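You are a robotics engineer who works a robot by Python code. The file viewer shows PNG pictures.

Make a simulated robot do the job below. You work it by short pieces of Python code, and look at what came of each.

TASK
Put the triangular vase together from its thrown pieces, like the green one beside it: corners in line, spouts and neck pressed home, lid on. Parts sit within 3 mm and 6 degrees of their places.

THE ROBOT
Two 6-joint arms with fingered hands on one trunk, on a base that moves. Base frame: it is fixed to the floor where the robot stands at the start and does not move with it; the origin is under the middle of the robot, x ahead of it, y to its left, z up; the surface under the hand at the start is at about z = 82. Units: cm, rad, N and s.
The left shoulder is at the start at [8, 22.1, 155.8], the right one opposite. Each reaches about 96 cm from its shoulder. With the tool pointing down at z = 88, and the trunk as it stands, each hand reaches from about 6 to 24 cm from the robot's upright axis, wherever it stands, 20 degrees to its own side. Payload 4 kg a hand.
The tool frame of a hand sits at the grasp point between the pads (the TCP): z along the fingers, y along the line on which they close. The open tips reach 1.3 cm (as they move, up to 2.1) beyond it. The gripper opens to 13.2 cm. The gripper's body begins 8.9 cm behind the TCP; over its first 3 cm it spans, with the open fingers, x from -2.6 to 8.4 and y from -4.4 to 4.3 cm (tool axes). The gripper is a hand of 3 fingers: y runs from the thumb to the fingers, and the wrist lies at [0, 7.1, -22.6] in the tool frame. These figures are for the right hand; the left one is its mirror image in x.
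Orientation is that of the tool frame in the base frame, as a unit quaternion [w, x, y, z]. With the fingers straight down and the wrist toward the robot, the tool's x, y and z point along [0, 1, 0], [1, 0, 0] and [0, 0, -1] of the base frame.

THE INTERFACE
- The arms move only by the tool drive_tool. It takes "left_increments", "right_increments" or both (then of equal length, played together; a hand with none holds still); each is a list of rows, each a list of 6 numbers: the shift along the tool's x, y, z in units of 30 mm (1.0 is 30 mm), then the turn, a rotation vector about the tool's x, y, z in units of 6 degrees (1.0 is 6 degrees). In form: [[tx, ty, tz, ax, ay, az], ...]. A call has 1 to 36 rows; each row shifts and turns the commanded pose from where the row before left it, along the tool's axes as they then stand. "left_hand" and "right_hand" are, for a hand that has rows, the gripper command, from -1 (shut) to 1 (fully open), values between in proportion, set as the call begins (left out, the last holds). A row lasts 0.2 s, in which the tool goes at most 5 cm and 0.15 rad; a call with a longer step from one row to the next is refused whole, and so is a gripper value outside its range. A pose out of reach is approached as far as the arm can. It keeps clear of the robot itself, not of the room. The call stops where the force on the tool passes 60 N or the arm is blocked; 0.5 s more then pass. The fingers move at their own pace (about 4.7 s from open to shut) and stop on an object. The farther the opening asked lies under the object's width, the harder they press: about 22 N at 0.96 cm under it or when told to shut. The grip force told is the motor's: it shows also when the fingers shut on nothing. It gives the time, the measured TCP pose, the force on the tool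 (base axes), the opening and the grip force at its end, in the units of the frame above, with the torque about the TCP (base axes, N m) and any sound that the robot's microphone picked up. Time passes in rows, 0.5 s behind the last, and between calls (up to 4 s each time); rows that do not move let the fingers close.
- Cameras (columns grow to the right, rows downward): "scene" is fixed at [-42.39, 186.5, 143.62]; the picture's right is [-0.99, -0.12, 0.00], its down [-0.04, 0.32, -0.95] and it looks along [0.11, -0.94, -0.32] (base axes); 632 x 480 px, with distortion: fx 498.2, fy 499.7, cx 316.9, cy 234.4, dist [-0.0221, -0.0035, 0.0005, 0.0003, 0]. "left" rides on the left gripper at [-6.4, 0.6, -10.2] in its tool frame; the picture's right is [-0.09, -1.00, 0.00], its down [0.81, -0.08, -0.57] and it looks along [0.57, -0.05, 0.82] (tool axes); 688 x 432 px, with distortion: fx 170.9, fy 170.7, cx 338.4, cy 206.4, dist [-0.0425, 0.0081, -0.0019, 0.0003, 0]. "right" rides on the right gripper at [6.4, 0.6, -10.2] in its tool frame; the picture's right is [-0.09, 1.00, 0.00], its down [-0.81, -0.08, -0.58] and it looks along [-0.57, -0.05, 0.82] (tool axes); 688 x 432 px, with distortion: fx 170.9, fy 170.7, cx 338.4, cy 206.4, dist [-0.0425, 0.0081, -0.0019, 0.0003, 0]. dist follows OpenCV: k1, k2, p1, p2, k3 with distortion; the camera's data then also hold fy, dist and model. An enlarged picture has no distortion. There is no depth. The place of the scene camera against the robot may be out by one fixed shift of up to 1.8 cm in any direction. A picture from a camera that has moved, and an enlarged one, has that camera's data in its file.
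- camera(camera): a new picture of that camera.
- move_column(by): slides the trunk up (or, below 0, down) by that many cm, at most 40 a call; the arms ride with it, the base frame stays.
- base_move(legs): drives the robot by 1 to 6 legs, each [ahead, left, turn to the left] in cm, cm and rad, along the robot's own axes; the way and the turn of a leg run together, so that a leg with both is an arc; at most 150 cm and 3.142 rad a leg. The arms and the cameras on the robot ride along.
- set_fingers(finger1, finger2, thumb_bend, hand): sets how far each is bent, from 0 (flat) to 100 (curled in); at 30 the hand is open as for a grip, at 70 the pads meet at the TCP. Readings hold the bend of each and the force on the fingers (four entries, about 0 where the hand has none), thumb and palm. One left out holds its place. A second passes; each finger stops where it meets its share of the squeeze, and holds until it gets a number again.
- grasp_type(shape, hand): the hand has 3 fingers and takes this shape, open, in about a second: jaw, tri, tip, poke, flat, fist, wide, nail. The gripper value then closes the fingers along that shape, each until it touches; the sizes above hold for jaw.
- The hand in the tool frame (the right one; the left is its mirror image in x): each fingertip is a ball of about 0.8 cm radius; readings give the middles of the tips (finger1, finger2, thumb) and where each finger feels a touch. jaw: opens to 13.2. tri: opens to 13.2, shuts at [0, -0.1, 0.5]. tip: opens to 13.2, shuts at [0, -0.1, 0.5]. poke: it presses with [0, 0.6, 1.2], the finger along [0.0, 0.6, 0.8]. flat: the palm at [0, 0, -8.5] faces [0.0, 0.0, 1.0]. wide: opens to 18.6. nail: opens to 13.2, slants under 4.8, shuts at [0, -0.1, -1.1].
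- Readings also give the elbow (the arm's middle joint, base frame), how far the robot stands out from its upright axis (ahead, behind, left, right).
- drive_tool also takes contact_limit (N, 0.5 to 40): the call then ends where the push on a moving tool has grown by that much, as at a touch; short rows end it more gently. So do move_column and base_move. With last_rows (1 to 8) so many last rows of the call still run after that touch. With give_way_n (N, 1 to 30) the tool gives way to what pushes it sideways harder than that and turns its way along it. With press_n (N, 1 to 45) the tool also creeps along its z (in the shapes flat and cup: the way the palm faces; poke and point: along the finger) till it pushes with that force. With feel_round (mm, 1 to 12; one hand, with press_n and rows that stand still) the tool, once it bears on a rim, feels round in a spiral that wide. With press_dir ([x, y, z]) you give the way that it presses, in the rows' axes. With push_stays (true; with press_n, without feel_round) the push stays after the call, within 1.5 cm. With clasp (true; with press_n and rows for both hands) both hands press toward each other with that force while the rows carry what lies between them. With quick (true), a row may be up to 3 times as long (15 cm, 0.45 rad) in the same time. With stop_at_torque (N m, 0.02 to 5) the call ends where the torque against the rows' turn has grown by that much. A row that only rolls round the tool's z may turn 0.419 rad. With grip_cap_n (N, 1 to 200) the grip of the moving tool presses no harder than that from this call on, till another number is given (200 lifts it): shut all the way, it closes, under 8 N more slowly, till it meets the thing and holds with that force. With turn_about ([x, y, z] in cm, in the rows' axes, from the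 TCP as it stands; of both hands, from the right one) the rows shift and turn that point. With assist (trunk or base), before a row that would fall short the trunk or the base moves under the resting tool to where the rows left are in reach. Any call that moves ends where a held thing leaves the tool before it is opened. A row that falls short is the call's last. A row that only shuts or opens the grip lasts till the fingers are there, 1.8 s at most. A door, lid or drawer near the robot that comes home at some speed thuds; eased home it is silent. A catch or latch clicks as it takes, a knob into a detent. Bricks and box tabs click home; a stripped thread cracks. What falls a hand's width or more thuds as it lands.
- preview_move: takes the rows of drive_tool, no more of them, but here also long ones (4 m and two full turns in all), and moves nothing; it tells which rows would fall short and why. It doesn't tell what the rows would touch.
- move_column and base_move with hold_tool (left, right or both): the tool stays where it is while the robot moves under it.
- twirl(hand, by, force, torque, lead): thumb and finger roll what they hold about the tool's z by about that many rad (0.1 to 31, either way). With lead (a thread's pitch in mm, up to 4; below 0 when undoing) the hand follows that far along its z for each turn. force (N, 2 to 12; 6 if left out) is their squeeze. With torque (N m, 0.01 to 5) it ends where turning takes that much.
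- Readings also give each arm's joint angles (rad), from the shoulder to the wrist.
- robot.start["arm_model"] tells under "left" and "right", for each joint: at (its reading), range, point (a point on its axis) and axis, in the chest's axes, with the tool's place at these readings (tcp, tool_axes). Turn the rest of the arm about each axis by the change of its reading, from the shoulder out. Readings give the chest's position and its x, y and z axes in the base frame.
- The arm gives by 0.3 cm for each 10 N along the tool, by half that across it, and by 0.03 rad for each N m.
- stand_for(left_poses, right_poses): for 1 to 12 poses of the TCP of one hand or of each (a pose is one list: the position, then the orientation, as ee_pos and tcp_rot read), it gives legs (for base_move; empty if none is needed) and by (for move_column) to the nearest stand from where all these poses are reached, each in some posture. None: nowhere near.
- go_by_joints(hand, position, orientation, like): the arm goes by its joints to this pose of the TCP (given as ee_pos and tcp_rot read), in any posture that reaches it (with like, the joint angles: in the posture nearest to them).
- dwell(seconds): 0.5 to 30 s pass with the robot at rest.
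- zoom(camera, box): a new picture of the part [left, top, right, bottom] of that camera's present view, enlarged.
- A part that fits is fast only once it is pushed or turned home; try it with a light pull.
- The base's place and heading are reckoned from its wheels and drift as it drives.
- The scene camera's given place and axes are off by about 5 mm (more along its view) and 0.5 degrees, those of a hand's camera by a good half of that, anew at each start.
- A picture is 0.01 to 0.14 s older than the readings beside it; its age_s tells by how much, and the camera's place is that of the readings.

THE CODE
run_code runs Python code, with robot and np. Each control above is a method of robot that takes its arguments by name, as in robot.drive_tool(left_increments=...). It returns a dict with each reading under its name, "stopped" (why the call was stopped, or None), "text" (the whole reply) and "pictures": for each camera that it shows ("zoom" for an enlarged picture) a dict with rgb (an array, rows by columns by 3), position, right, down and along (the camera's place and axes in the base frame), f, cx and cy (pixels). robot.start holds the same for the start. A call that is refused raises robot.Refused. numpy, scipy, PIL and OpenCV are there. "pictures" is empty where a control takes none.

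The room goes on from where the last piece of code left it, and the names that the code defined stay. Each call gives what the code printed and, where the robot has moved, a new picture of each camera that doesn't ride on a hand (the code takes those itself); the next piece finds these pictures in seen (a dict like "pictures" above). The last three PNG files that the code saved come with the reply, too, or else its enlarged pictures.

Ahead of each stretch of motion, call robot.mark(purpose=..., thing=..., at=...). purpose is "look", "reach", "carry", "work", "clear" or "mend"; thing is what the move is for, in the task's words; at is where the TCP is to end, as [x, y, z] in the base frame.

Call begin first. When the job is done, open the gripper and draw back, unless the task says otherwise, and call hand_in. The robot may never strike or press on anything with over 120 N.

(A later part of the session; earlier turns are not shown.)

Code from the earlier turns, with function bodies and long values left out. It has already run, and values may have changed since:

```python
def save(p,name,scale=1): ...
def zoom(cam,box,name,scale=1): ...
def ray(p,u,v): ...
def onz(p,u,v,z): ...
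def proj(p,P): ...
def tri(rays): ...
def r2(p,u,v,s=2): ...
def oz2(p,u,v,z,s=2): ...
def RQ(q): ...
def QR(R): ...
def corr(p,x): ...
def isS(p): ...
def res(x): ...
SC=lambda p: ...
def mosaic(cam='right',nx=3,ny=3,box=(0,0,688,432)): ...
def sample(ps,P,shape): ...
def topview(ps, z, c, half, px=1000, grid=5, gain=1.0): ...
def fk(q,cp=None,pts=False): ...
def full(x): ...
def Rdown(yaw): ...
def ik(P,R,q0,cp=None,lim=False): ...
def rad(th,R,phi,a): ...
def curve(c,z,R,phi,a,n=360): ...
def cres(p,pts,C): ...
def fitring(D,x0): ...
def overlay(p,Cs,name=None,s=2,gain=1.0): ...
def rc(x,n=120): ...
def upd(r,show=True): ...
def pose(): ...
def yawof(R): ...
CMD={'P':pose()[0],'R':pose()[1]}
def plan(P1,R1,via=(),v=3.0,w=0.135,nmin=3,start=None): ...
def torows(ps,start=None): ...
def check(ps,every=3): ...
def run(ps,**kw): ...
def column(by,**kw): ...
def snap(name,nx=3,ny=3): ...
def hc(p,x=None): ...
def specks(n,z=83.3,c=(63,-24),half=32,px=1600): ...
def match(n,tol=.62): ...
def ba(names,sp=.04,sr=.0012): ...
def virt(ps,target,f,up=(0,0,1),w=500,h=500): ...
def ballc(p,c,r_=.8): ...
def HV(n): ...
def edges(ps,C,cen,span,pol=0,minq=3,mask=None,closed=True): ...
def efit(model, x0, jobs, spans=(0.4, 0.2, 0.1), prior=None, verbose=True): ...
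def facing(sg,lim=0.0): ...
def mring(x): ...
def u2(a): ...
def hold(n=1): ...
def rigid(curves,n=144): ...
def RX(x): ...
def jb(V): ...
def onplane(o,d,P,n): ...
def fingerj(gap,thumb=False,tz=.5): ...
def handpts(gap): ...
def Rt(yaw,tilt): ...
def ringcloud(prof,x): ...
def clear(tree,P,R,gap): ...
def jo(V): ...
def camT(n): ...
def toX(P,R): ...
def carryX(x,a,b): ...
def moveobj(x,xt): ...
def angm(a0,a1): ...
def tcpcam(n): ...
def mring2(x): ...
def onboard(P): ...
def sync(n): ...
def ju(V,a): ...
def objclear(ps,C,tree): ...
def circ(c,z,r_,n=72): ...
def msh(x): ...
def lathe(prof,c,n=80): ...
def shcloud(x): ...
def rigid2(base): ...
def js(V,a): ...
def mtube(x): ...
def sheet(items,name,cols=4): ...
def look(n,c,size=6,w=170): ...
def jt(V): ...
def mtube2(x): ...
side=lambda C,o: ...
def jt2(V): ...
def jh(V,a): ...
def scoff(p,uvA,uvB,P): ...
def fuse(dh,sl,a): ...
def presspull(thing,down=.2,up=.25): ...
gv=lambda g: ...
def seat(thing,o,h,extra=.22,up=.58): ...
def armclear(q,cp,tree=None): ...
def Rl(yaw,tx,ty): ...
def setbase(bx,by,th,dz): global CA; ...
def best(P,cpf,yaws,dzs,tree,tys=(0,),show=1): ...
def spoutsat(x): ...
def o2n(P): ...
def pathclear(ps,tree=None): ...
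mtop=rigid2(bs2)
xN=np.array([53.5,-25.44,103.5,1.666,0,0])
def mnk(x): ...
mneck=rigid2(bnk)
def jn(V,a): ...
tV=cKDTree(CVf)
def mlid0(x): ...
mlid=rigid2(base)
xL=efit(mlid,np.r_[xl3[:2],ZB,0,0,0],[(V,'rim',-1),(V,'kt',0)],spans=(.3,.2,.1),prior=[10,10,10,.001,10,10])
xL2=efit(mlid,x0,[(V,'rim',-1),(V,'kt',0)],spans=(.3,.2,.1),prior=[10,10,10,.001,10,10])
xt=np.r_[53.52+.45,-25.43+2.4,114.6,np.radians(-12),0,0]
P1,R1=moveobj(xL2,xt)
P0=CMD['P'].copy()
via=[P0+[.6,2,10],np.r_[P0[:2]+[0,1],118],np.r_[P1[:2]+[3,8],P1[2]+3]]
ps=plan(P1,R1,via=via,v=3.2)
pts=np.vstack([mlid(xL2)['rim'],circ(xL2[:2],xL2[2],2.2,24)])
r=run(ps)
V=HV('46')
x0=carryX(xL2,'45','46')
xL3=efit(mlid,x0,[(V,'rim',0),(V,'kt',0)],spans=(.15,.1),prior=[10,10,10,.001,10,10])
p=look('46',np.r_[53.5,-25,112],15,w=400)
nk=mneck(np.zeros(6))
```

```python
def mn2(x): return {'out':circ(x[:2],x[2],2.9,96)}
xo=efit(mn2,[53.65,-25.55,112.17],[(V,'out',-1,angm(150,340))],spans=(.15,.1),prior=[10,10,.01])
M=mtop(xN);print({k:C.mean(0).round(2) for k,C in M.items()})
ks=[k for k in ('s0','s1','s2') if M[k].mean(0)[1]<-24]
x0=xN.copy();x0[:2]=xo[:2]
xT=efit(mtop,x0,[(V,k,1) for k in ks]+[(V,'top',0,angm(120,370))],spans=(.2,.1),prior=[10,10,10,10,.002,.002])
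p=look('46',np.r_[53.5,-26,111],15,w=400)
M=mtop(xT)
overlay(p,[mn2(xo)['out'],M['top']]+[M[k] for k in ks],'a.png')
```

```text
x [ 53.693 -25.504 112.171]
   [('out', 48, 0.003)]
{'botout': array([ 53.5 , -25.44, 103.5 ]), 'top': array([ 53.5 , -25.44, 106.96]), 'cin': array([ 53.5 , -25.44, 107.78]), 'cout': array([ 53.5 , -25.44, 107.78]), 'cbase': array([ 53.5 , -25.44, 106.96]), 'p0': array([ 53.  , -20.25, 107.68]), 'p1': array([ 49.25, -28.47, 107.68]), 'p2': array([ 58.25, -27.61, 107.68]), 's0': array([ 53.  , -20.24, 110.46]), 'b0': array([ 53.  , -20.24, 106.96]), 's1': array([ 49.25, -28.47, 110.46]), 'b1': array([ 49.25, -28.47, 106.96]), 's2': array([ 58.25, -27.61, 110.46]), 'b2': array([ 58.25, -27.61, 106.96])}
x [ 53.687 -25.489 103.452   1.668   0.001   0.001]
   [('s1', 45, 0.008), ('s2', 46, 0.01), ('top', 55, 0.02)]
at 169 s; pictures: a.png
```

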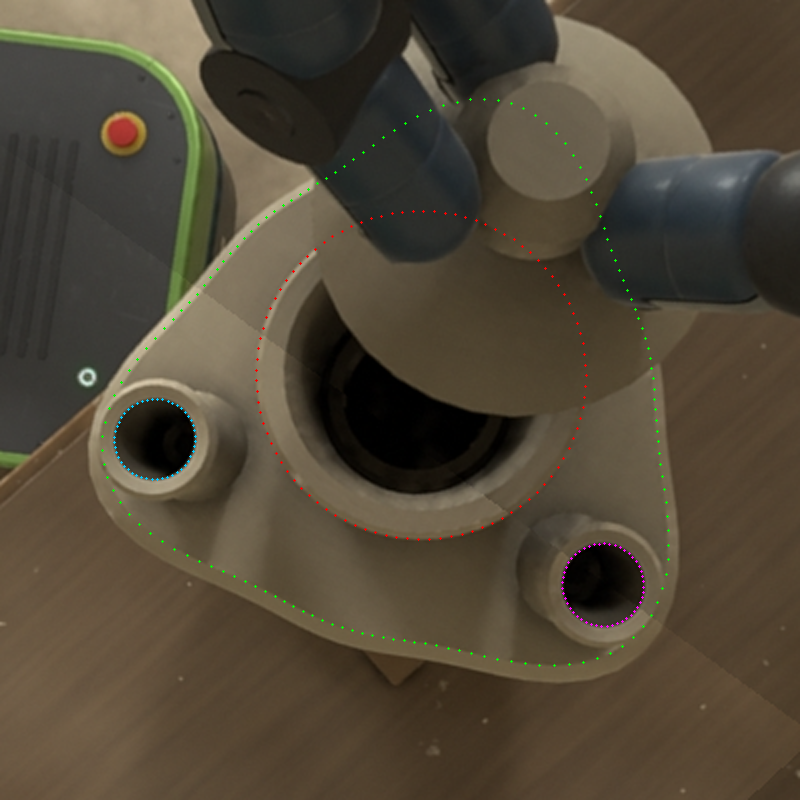

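```python
xt=np.r_[53.69,-25.50,112.7,xL3[3],0,0]
Pc=tcpcam('46')[0];D=RX(xt)@RX(xL3).T
P1=CMD['P']+(xt[:3]+D@(Pc-xL3[:3])-Pc);R1=D@CMD['R']
ps=plan(P1,R1,via=[P1+[0,0,1.6]],v=1.0);print(P1,len(ps))
robot.mark(purpose='carry',thing='lid',at=P1.tolist())
r=run(ps,contact_limit=5)
snap('47');V=HV('47')
x0=carryX(xL3,'46','47');print(x0)
xL4=efit(mlid,x0,[(V,'rim',0),(V,'kt',0)],spans=(.1,.1),prior=[10,10,10,.001,10,10])
xT2=efit(mtop,xT,[(V,k,1) for k in ks]+[(V,'top',0,angm(120,370))],spans=(.25,.15,.1),prior=[10,10,10,10,.002,.002])
print('lid - neck',xL4[:2]-xT2[:2],xL4[2]-(xT2[2]+3.46+5.36))
p=look('47',np.r_[53.5,-26,111],15,w=400);M=mtop(xT2)
overlay(p,[mlid(xL4)['rim'],M['top']]+[M[k] for k in ks],'a.png')
z=zoom('scene',[134,126,170,158],'b.png',1)
```

```text
[ 53.783 -25.38  116.277] 6
t 171.2 stop None P [ 53.77 -25.55 116.29] yaw 172.95 z [-0.127 -0.183 -0.975] F [-0.1, 0.0, -0.9] T [-0.03, 0.0, 0.01] gap 1.37 grip 22.2 ff [10.6, 10.7, 0.1, 0.1, 21.0, 0.0] q [-0.234, 0.173, 0.0, 2.03, -0.485, -1.765, -2.779] chest 158.29
   > right_touch: [[0.77, 0.89, 0.4], [-0.81, 1.0, 0.48], [-0.07, -0.94, 0.34]]
   > right joints allow a turn about the tool's z of: [0.698, -0.175]
[ 53.476 -25.585 112.882  -0.21    0.003   0.001]
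x [ 53.484 -25.589 112.913  -0.21    0.005   0.   ]
   [('rim', 29, 0.015), ('kt', 31, 0.003)]
x [ 53.573 -25.51  103.537   1.666   0.002  -0.002]
   [('s1', 41, 0.008), ('s2', 44, 0.004), ('top', 58, 0.013)]
lid - neck [-0.089 -0.079] 0.5561994980082687
at 171 s; pictures: scene, a.png, b.png
```

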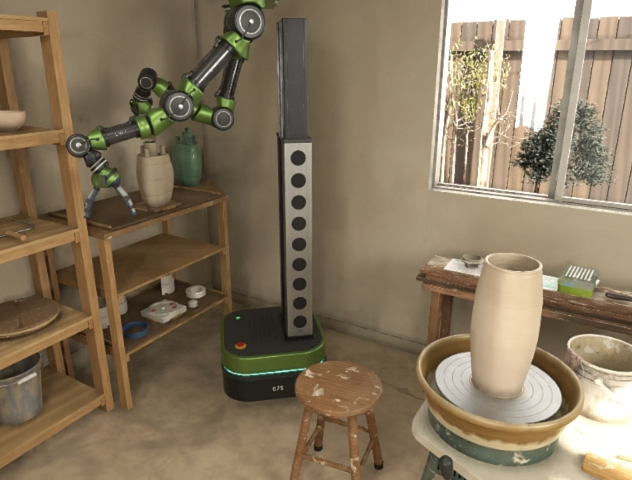

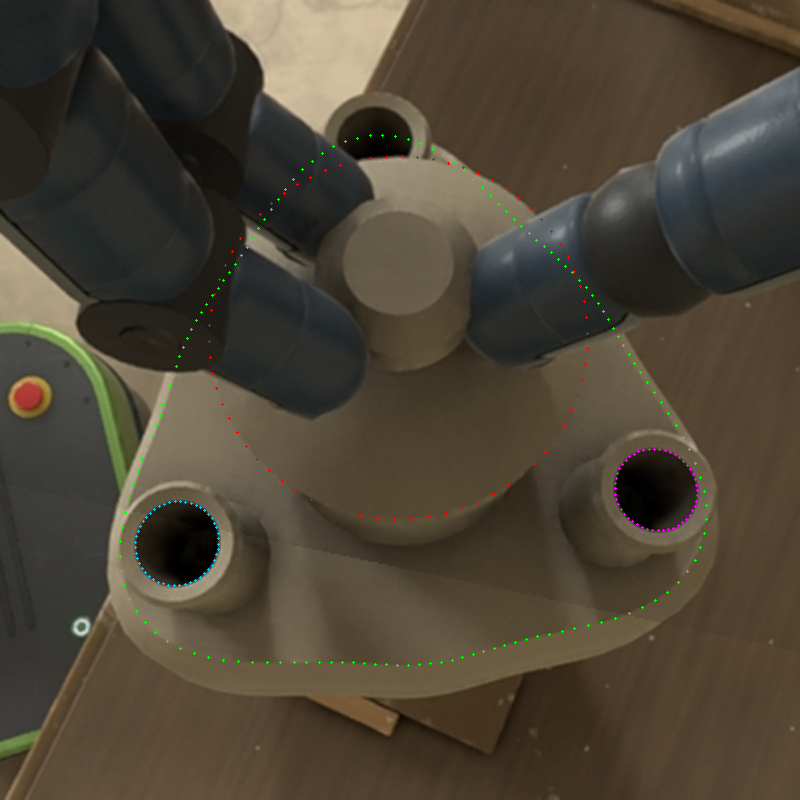

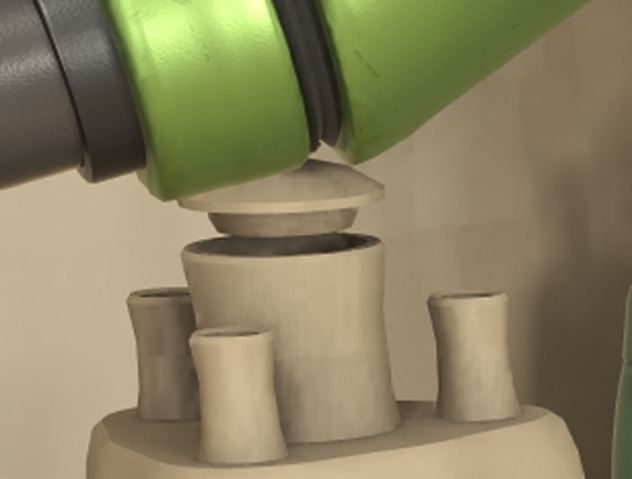

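```python
P1=CMD['P']+[.07,.07,-1.58];R=CMD['R']
robot.mark(purpose='carry',thing='lid',at=P1.tolist())
r=run(plan(P1,R,via=[P1+[0,0,1.3]],v=.5)+[(P1,R)]*3,contact_limit=8);print(r.get('right_mean force'))
snap('48');V=HV('48')
x0=carryX(xL4,'47','48');print(x0)
xL5=efit(mlid,x0,[(V,'rim',0),(V,'kt',0)],spans=(.1,.1),prior=[10,10,10,.001,10,10])
xT3=efit(mtop,xT2,[(V,k,1) for k in ks]+[(V,'top',0,angm(120,370))],spans=(.25,.15,.1),prior=[10,10,10,10,.002,.002])
print('lid - neck',xL5[:2]-xT3[:2],xL5[2]-(xT3[2]+3.46+5.36))
p=look('48',np.r_[53.5,-26,111],15,w=400);M=mtop(xT3)
overlay(p,[mlid(xL5)['rim'],M['top']]+[M[k] for k in ks],'a.png')
z=zoom('scene',[134,126,170,158],'b.png',1)
```

```text
t 173.2 stop None P [ 54.   -25.29 115.  ] yaw 172.95 z [-0.127 -0.183 -0.975] F [-1.0, -0.6, 5.8] T [-0.02, 0.01, 0.0] gap 1.36 grip 22.4 ff [11.6, 11.2, 0.0, 0.1, 21.6, 0.0] q [-0.236, 0.161, 0.0, 2.0, -0.485, -1.728, -2.758] chest 158.39
   > right_touch: [[0.78, 0.92, 0.48], [-0.83, 0.99, 0.51], [-0.04, -0.88, 0.43]]
   > right joints allow a turn about the tool's z of: [0.698, -0.175]
[-0.78, -0.43, 6.41]
[ 53.706 -25.351 111.627  -0.208   0.004  -0.003]
x [ 53.751 -25.366 111.633  -0.208  -0.003  -0.013]
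   [('rim', 36, 0.033), ('kt', 31, 0.002)]
x [ 53.649 -25.409 103.589   1.668   0.004   0.   ]
   [('s1', 41, 0.005), ('s2', 44, 0.002), ('top', 52, 0.009)]
lid - neck [0.102 0.043] -0.7769042208375652
at 173 s; pictures: scene, a.png, b.png
```

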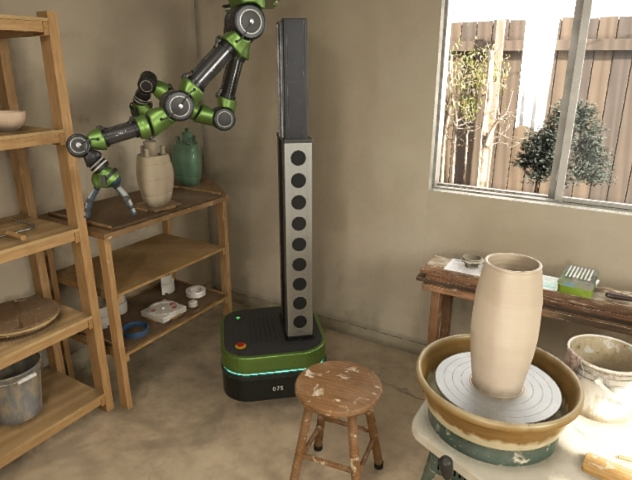

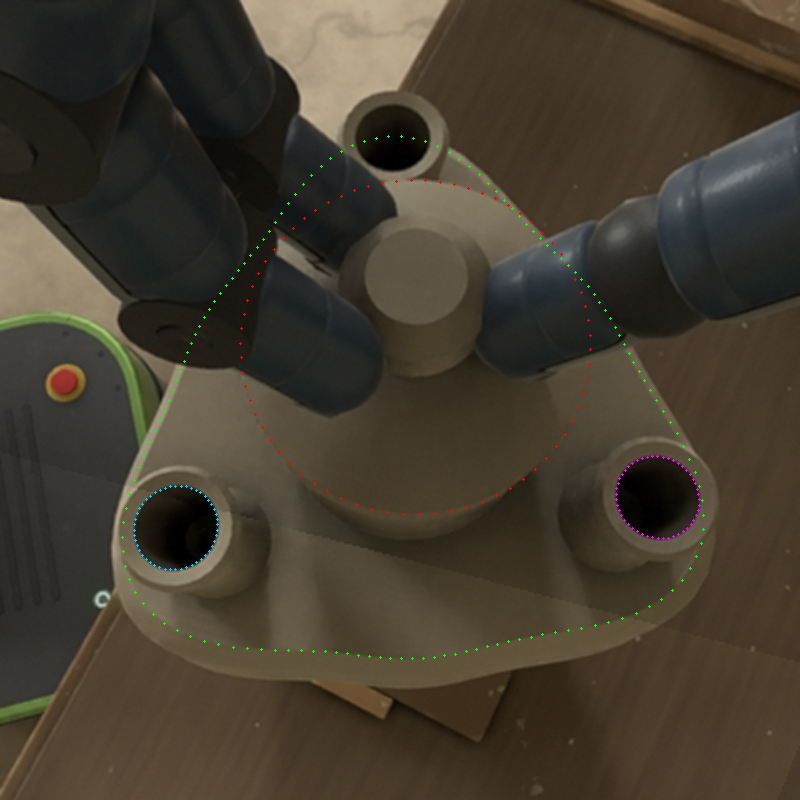

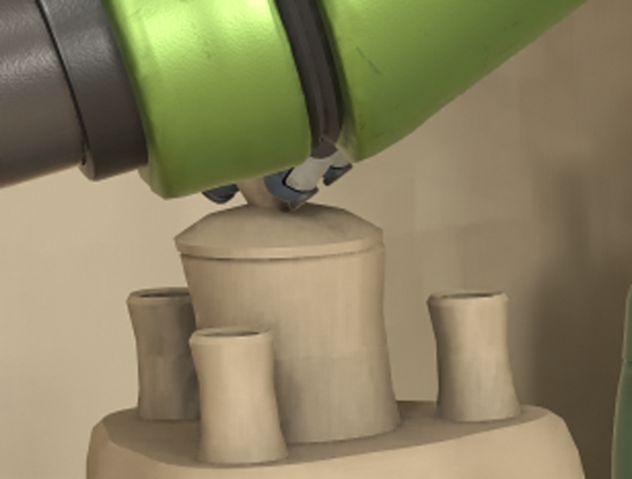

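```python
P0=CMD['P'].copy();R=CMD['R']
Pe=np.array([51.5,-14.5,123.5]);Re=Rl(173,3,-5)
ps=plan(Pe,Re,via=[P0+[0,0,5],P0+[0,2,8]],v=3.0)
check(ps,1);print(pathclear(ps).min(0))
print(robot.preview_move(right_increments=torows(ps))['text'])
```

```text
0 [ 53.9 -25.3 115.1] 173 [-0.24  0.17  1.99 -0.49 -1.72 -2.75] 0.0 OK
1 [ 53.8 -25.2 116.5] 173 [-0.24  0.18  2.02 -0.49 -1.75 -2.76] 0.0 OK
2 [ 53.8 -24.6 118.6] 173 [-0.26  0.2   2.06 -0.5  -1.78 -2.77] 0.0 OK
3 [ 53.5 -23.1 120.8] 173 [-0.29  0.23  2.09 -0.52 -1.82 -2.76] 0.0 OK
4 [ 53.1 -20.8 122.1] 173 [-0.35  0.26  2.1  -0.55 -1.84 -2.73] 0.0 OK
5 [ 52.5 -18.4 122.9] 173 [-0.41  0.27  2.09 -0.59 -1.85 -2.69] 0.0 OK
6 [ 52.  -16.2 123.3] 173 [-0.46  0.29  2.08 -0.62 -1.85 -2.64] 0.0 OK
7 [ 51.6 -14.9 123.5] 173 [-0.49  0.3   2.07 -0.63 -1.84 -2.62] 0.0 OK
8 [ 51.5 -14.5 123.5] 173 [-0.5   0.3   2.07 -0.64 -1.84 -2.61] 0.0 OK
[16.6 17.2 19.1 20.2 11.1 12.3]
every row is in reach
right fingertips at the last pose, as now bent (base frame): [[50.1, -15.8, 123.1], [50.3, -13.4, 122.9], [53.0, -14.9, 123.3]]
at 173 s; pictures: scene
```

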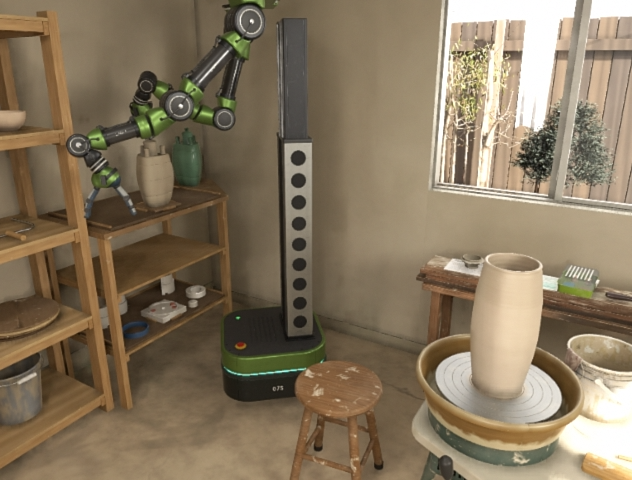

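```python
robot.mark(purpose='clear',thing='lid',at=Pe.tolist())
Pu=CMD['P']+[-.03,-.02,.18]
r=run([(Pu,R)]*3,right_hand=gv(4.5))
if r['right_finger_gap']>3.5 and r['stopped'] is None:
    P0=CMD['P'].copy()
    r=run(plan(Pe,Re,via=[P0+[0,0,5],P0+[0,2,8]],v=3.0),right_hand=gv(11))
snap('49');V=HV('49')
p=look('49',np.r_[53.5,-25.4,104],30,w=450);overlay(p,[],'a.png')
z=zoom('scene',[123,126,207,214],'b.png',2)
z2=zoom('scene',[134,126,170,158],'c.png',1)
```

```text
t 174.5 stop None P [ 53.79 -25.54 114.79] yaw 172.94 z [-0.129 -0.184 -0.974] F [0.2, 0.3, 0.2] T [-0.01, 0.01, -0.01] gap 4.53 grip 0.1 ff [0.1, 0.0, 0.0, 0.1, 0.0, 0.1] q [-0.237, 0.157, 0.0, 2.002, -0.483, -1.728, -2.756] chest 158.33
   > right joints allow a turn about the tool's z of: [0.698, -0.175]
t 176.7 stop None P [ 51.44 -14.61 123.44] yaw 173.15 z [ 0.044 -0.089 -0.995] F [-0.6, 0.3, -0.2] T [-0.01, -0.06, -0.01] gap 11.07 grip 0.1 ff [0.0, 0.0, 0.0, 0.0, 0.1, 0.0] q [-0.501, 0.288, 0.0, 2.098, -0.648, -1.848, -2.616] chest 158.26
   > right joints allow a turn about the tool's z of: [0.349, -0.524]
at 177 s; pictures: scene, a.png, b.png, c.png
```

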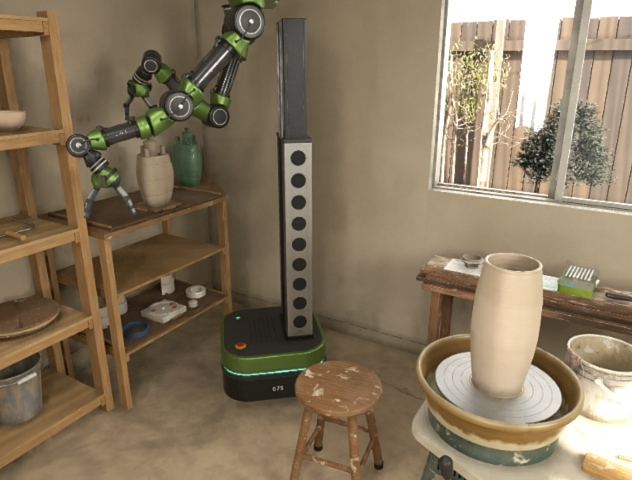

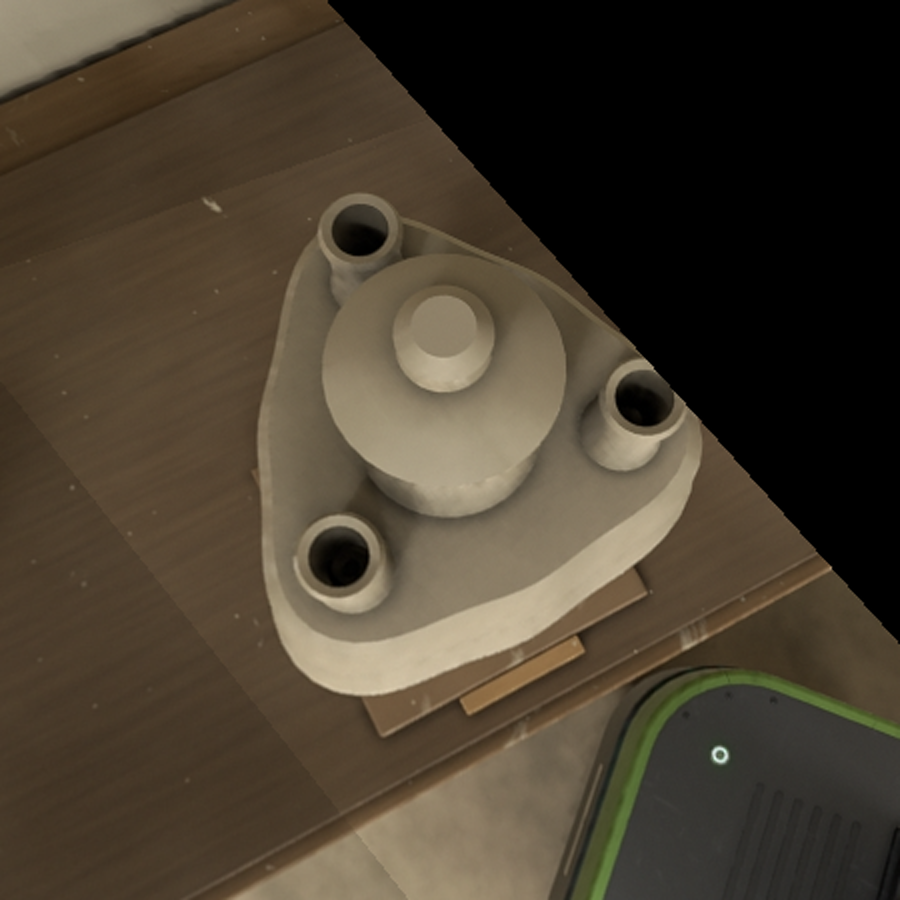

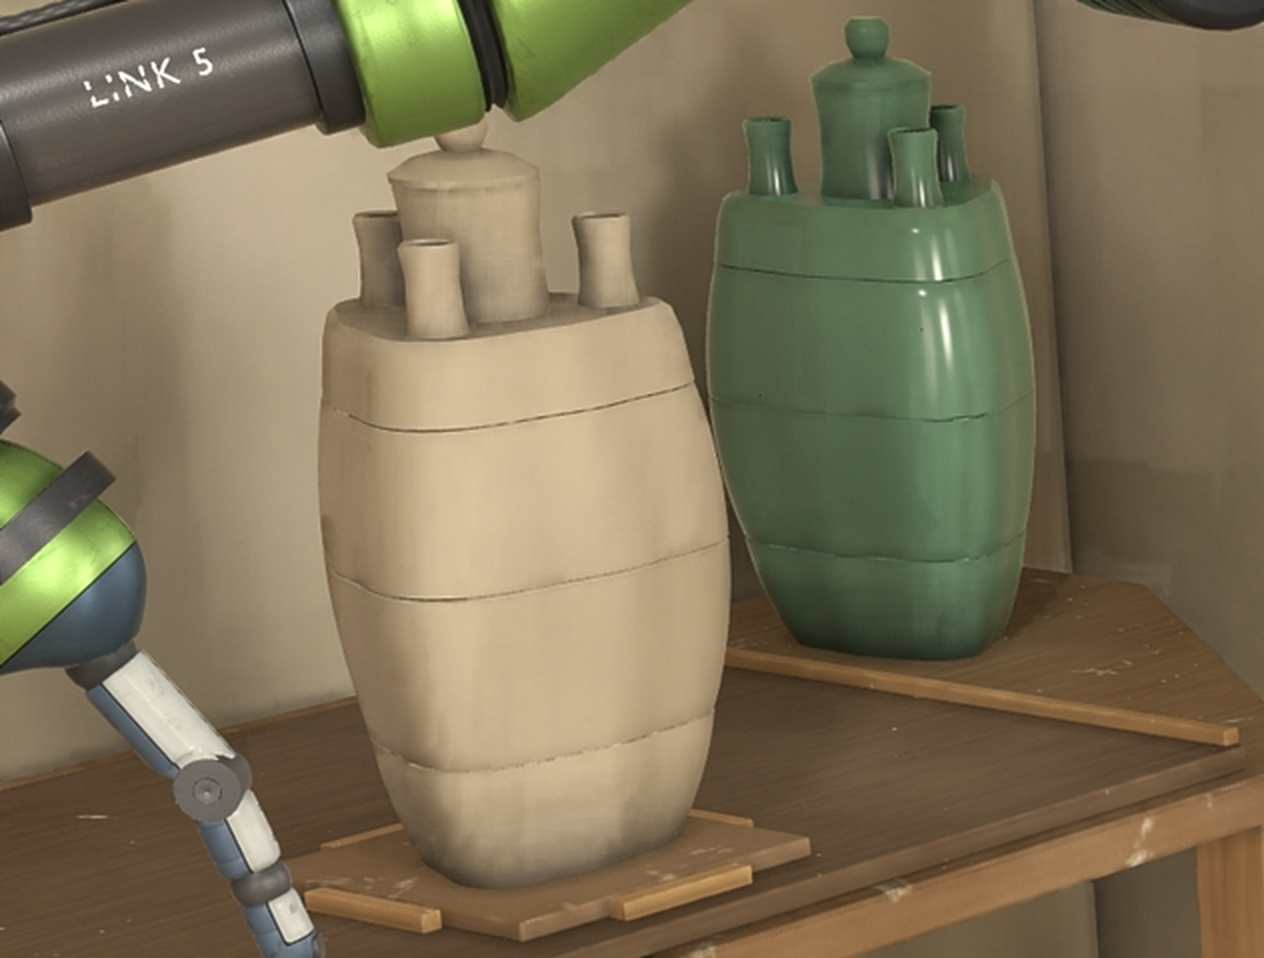

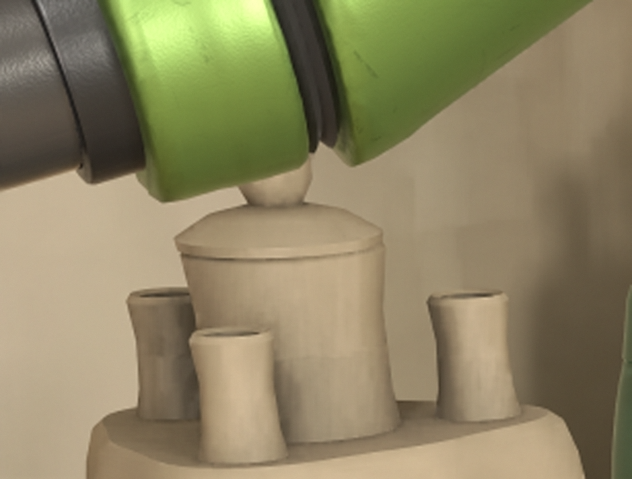

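```python
V=HV('49')
xT4=efit(mtop,xT3,[(V,k,1) for k in ('s0','s1','s2')]+[(V,'top',0,angm(30,200))],spans=(.4,.25,.15,.1),prior=[10,10,10,10,.002,.002])
x0=xL5.copy();x0[:3]+=xT4[:3]-xT3[:3]
xL6=efit(mlid,x0,[(V,'rim',0),(V,'kt',0)],spans=(.2,.1,.1),prior=[10,10,10,.001,10,10])
print('lid - neck',xL6[:2]-xT4[:2],xL6[2]-(xT4[2]+3.46+5.36),'tilt deg',np.degrees(xL6[4:]))
p=look('49',np.r_[53.5,-25.4,109],18,w=400);M=mtop(xT4)
overlay(p,[mlid(xL6)['rim'],mlid(xL6)['kt'],M['top']]+[M[k] for k in ('s0','s1','s2')],'a.png')
z=zoom('scene',[134,156,182,210],'b.png',2)
pl=robot.camera(camera='left')['pictures']['left']
uv=proj(pl,np.array([[53.5,-25.4,83],[53.5,-25.4,116]]));print(uv,(np.array([53.5,-25.4,100])-pl['position'])@pl['along'])
save(pl,'c.png',1)
```

```text
x [ 53.655 -25.515 103.481   1.667  -0.001  -0.001]
   [('s0', 45, 0.007), ('s1', 32, 0.008), ('s2', 43, 0.008), ('top', 62, 0.008)]
x [ 53.65  -25.367 111.636  -0.208   0.003  -0.   ]
   [('rim', 57, 0.005), ('kt', 27, 0.003)]
lid - neck [-0.005  0.149] -0.6650115083643442 tilt deg [ 0.183 -0.022]
[[-1799.025  9529.248]
 [  281.259   369.462]] -23.537218000000006
at 177 s; pictures: a.png, b.png, c.png
```

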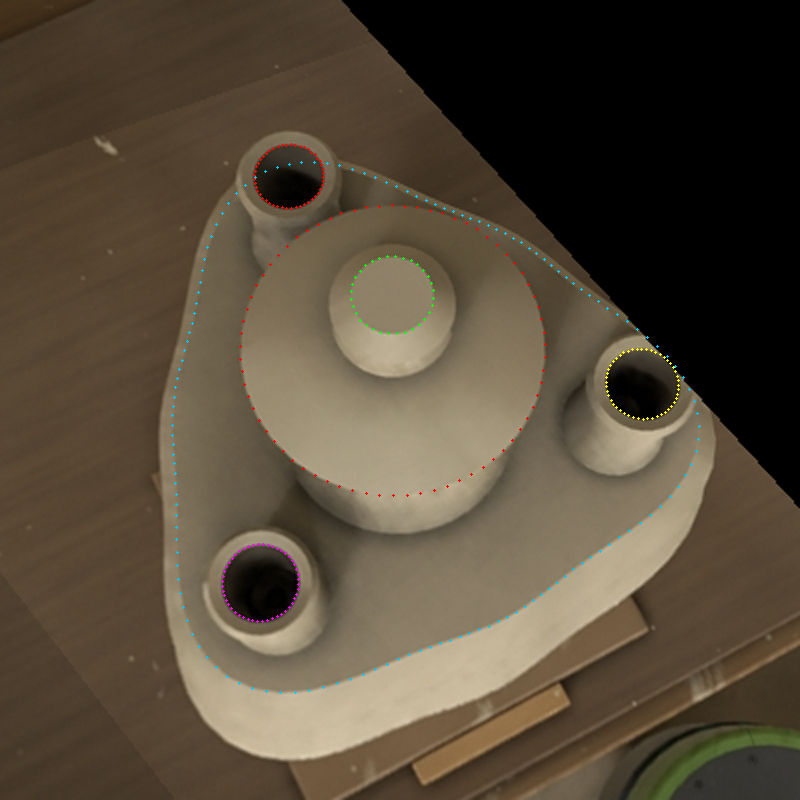

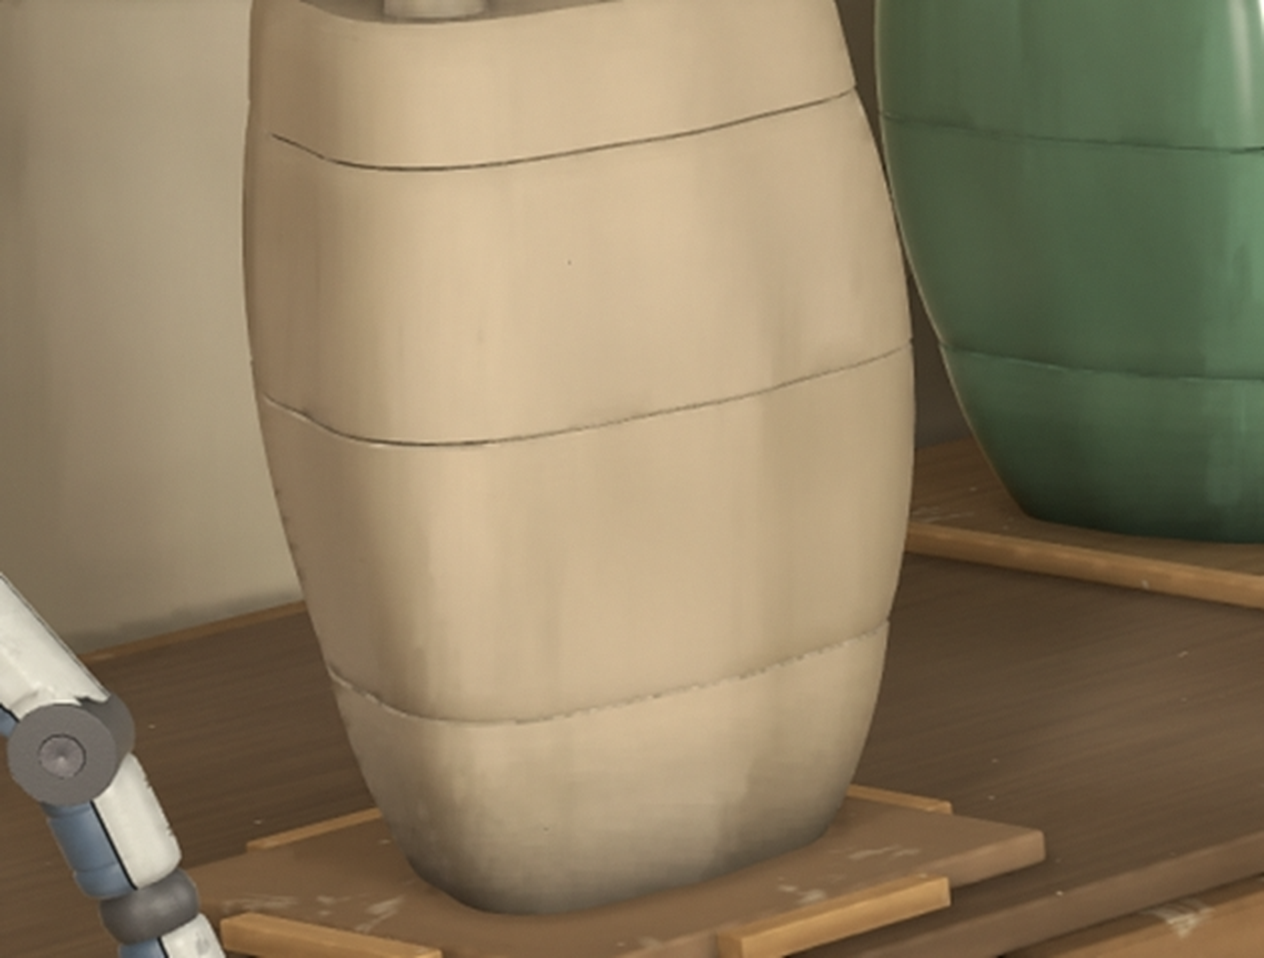

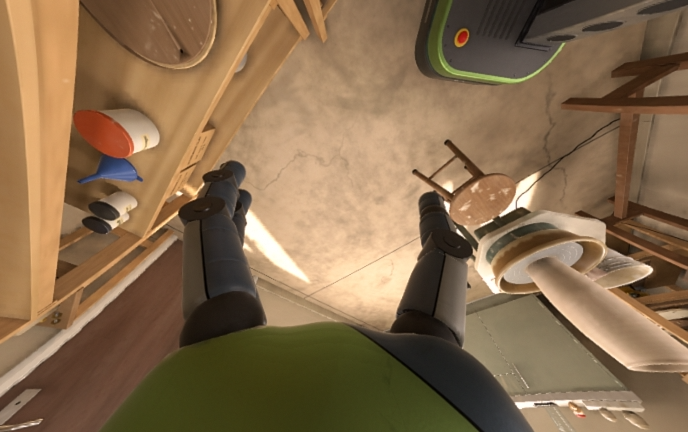

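Request:
hand_in()

```text
Handed in.
```

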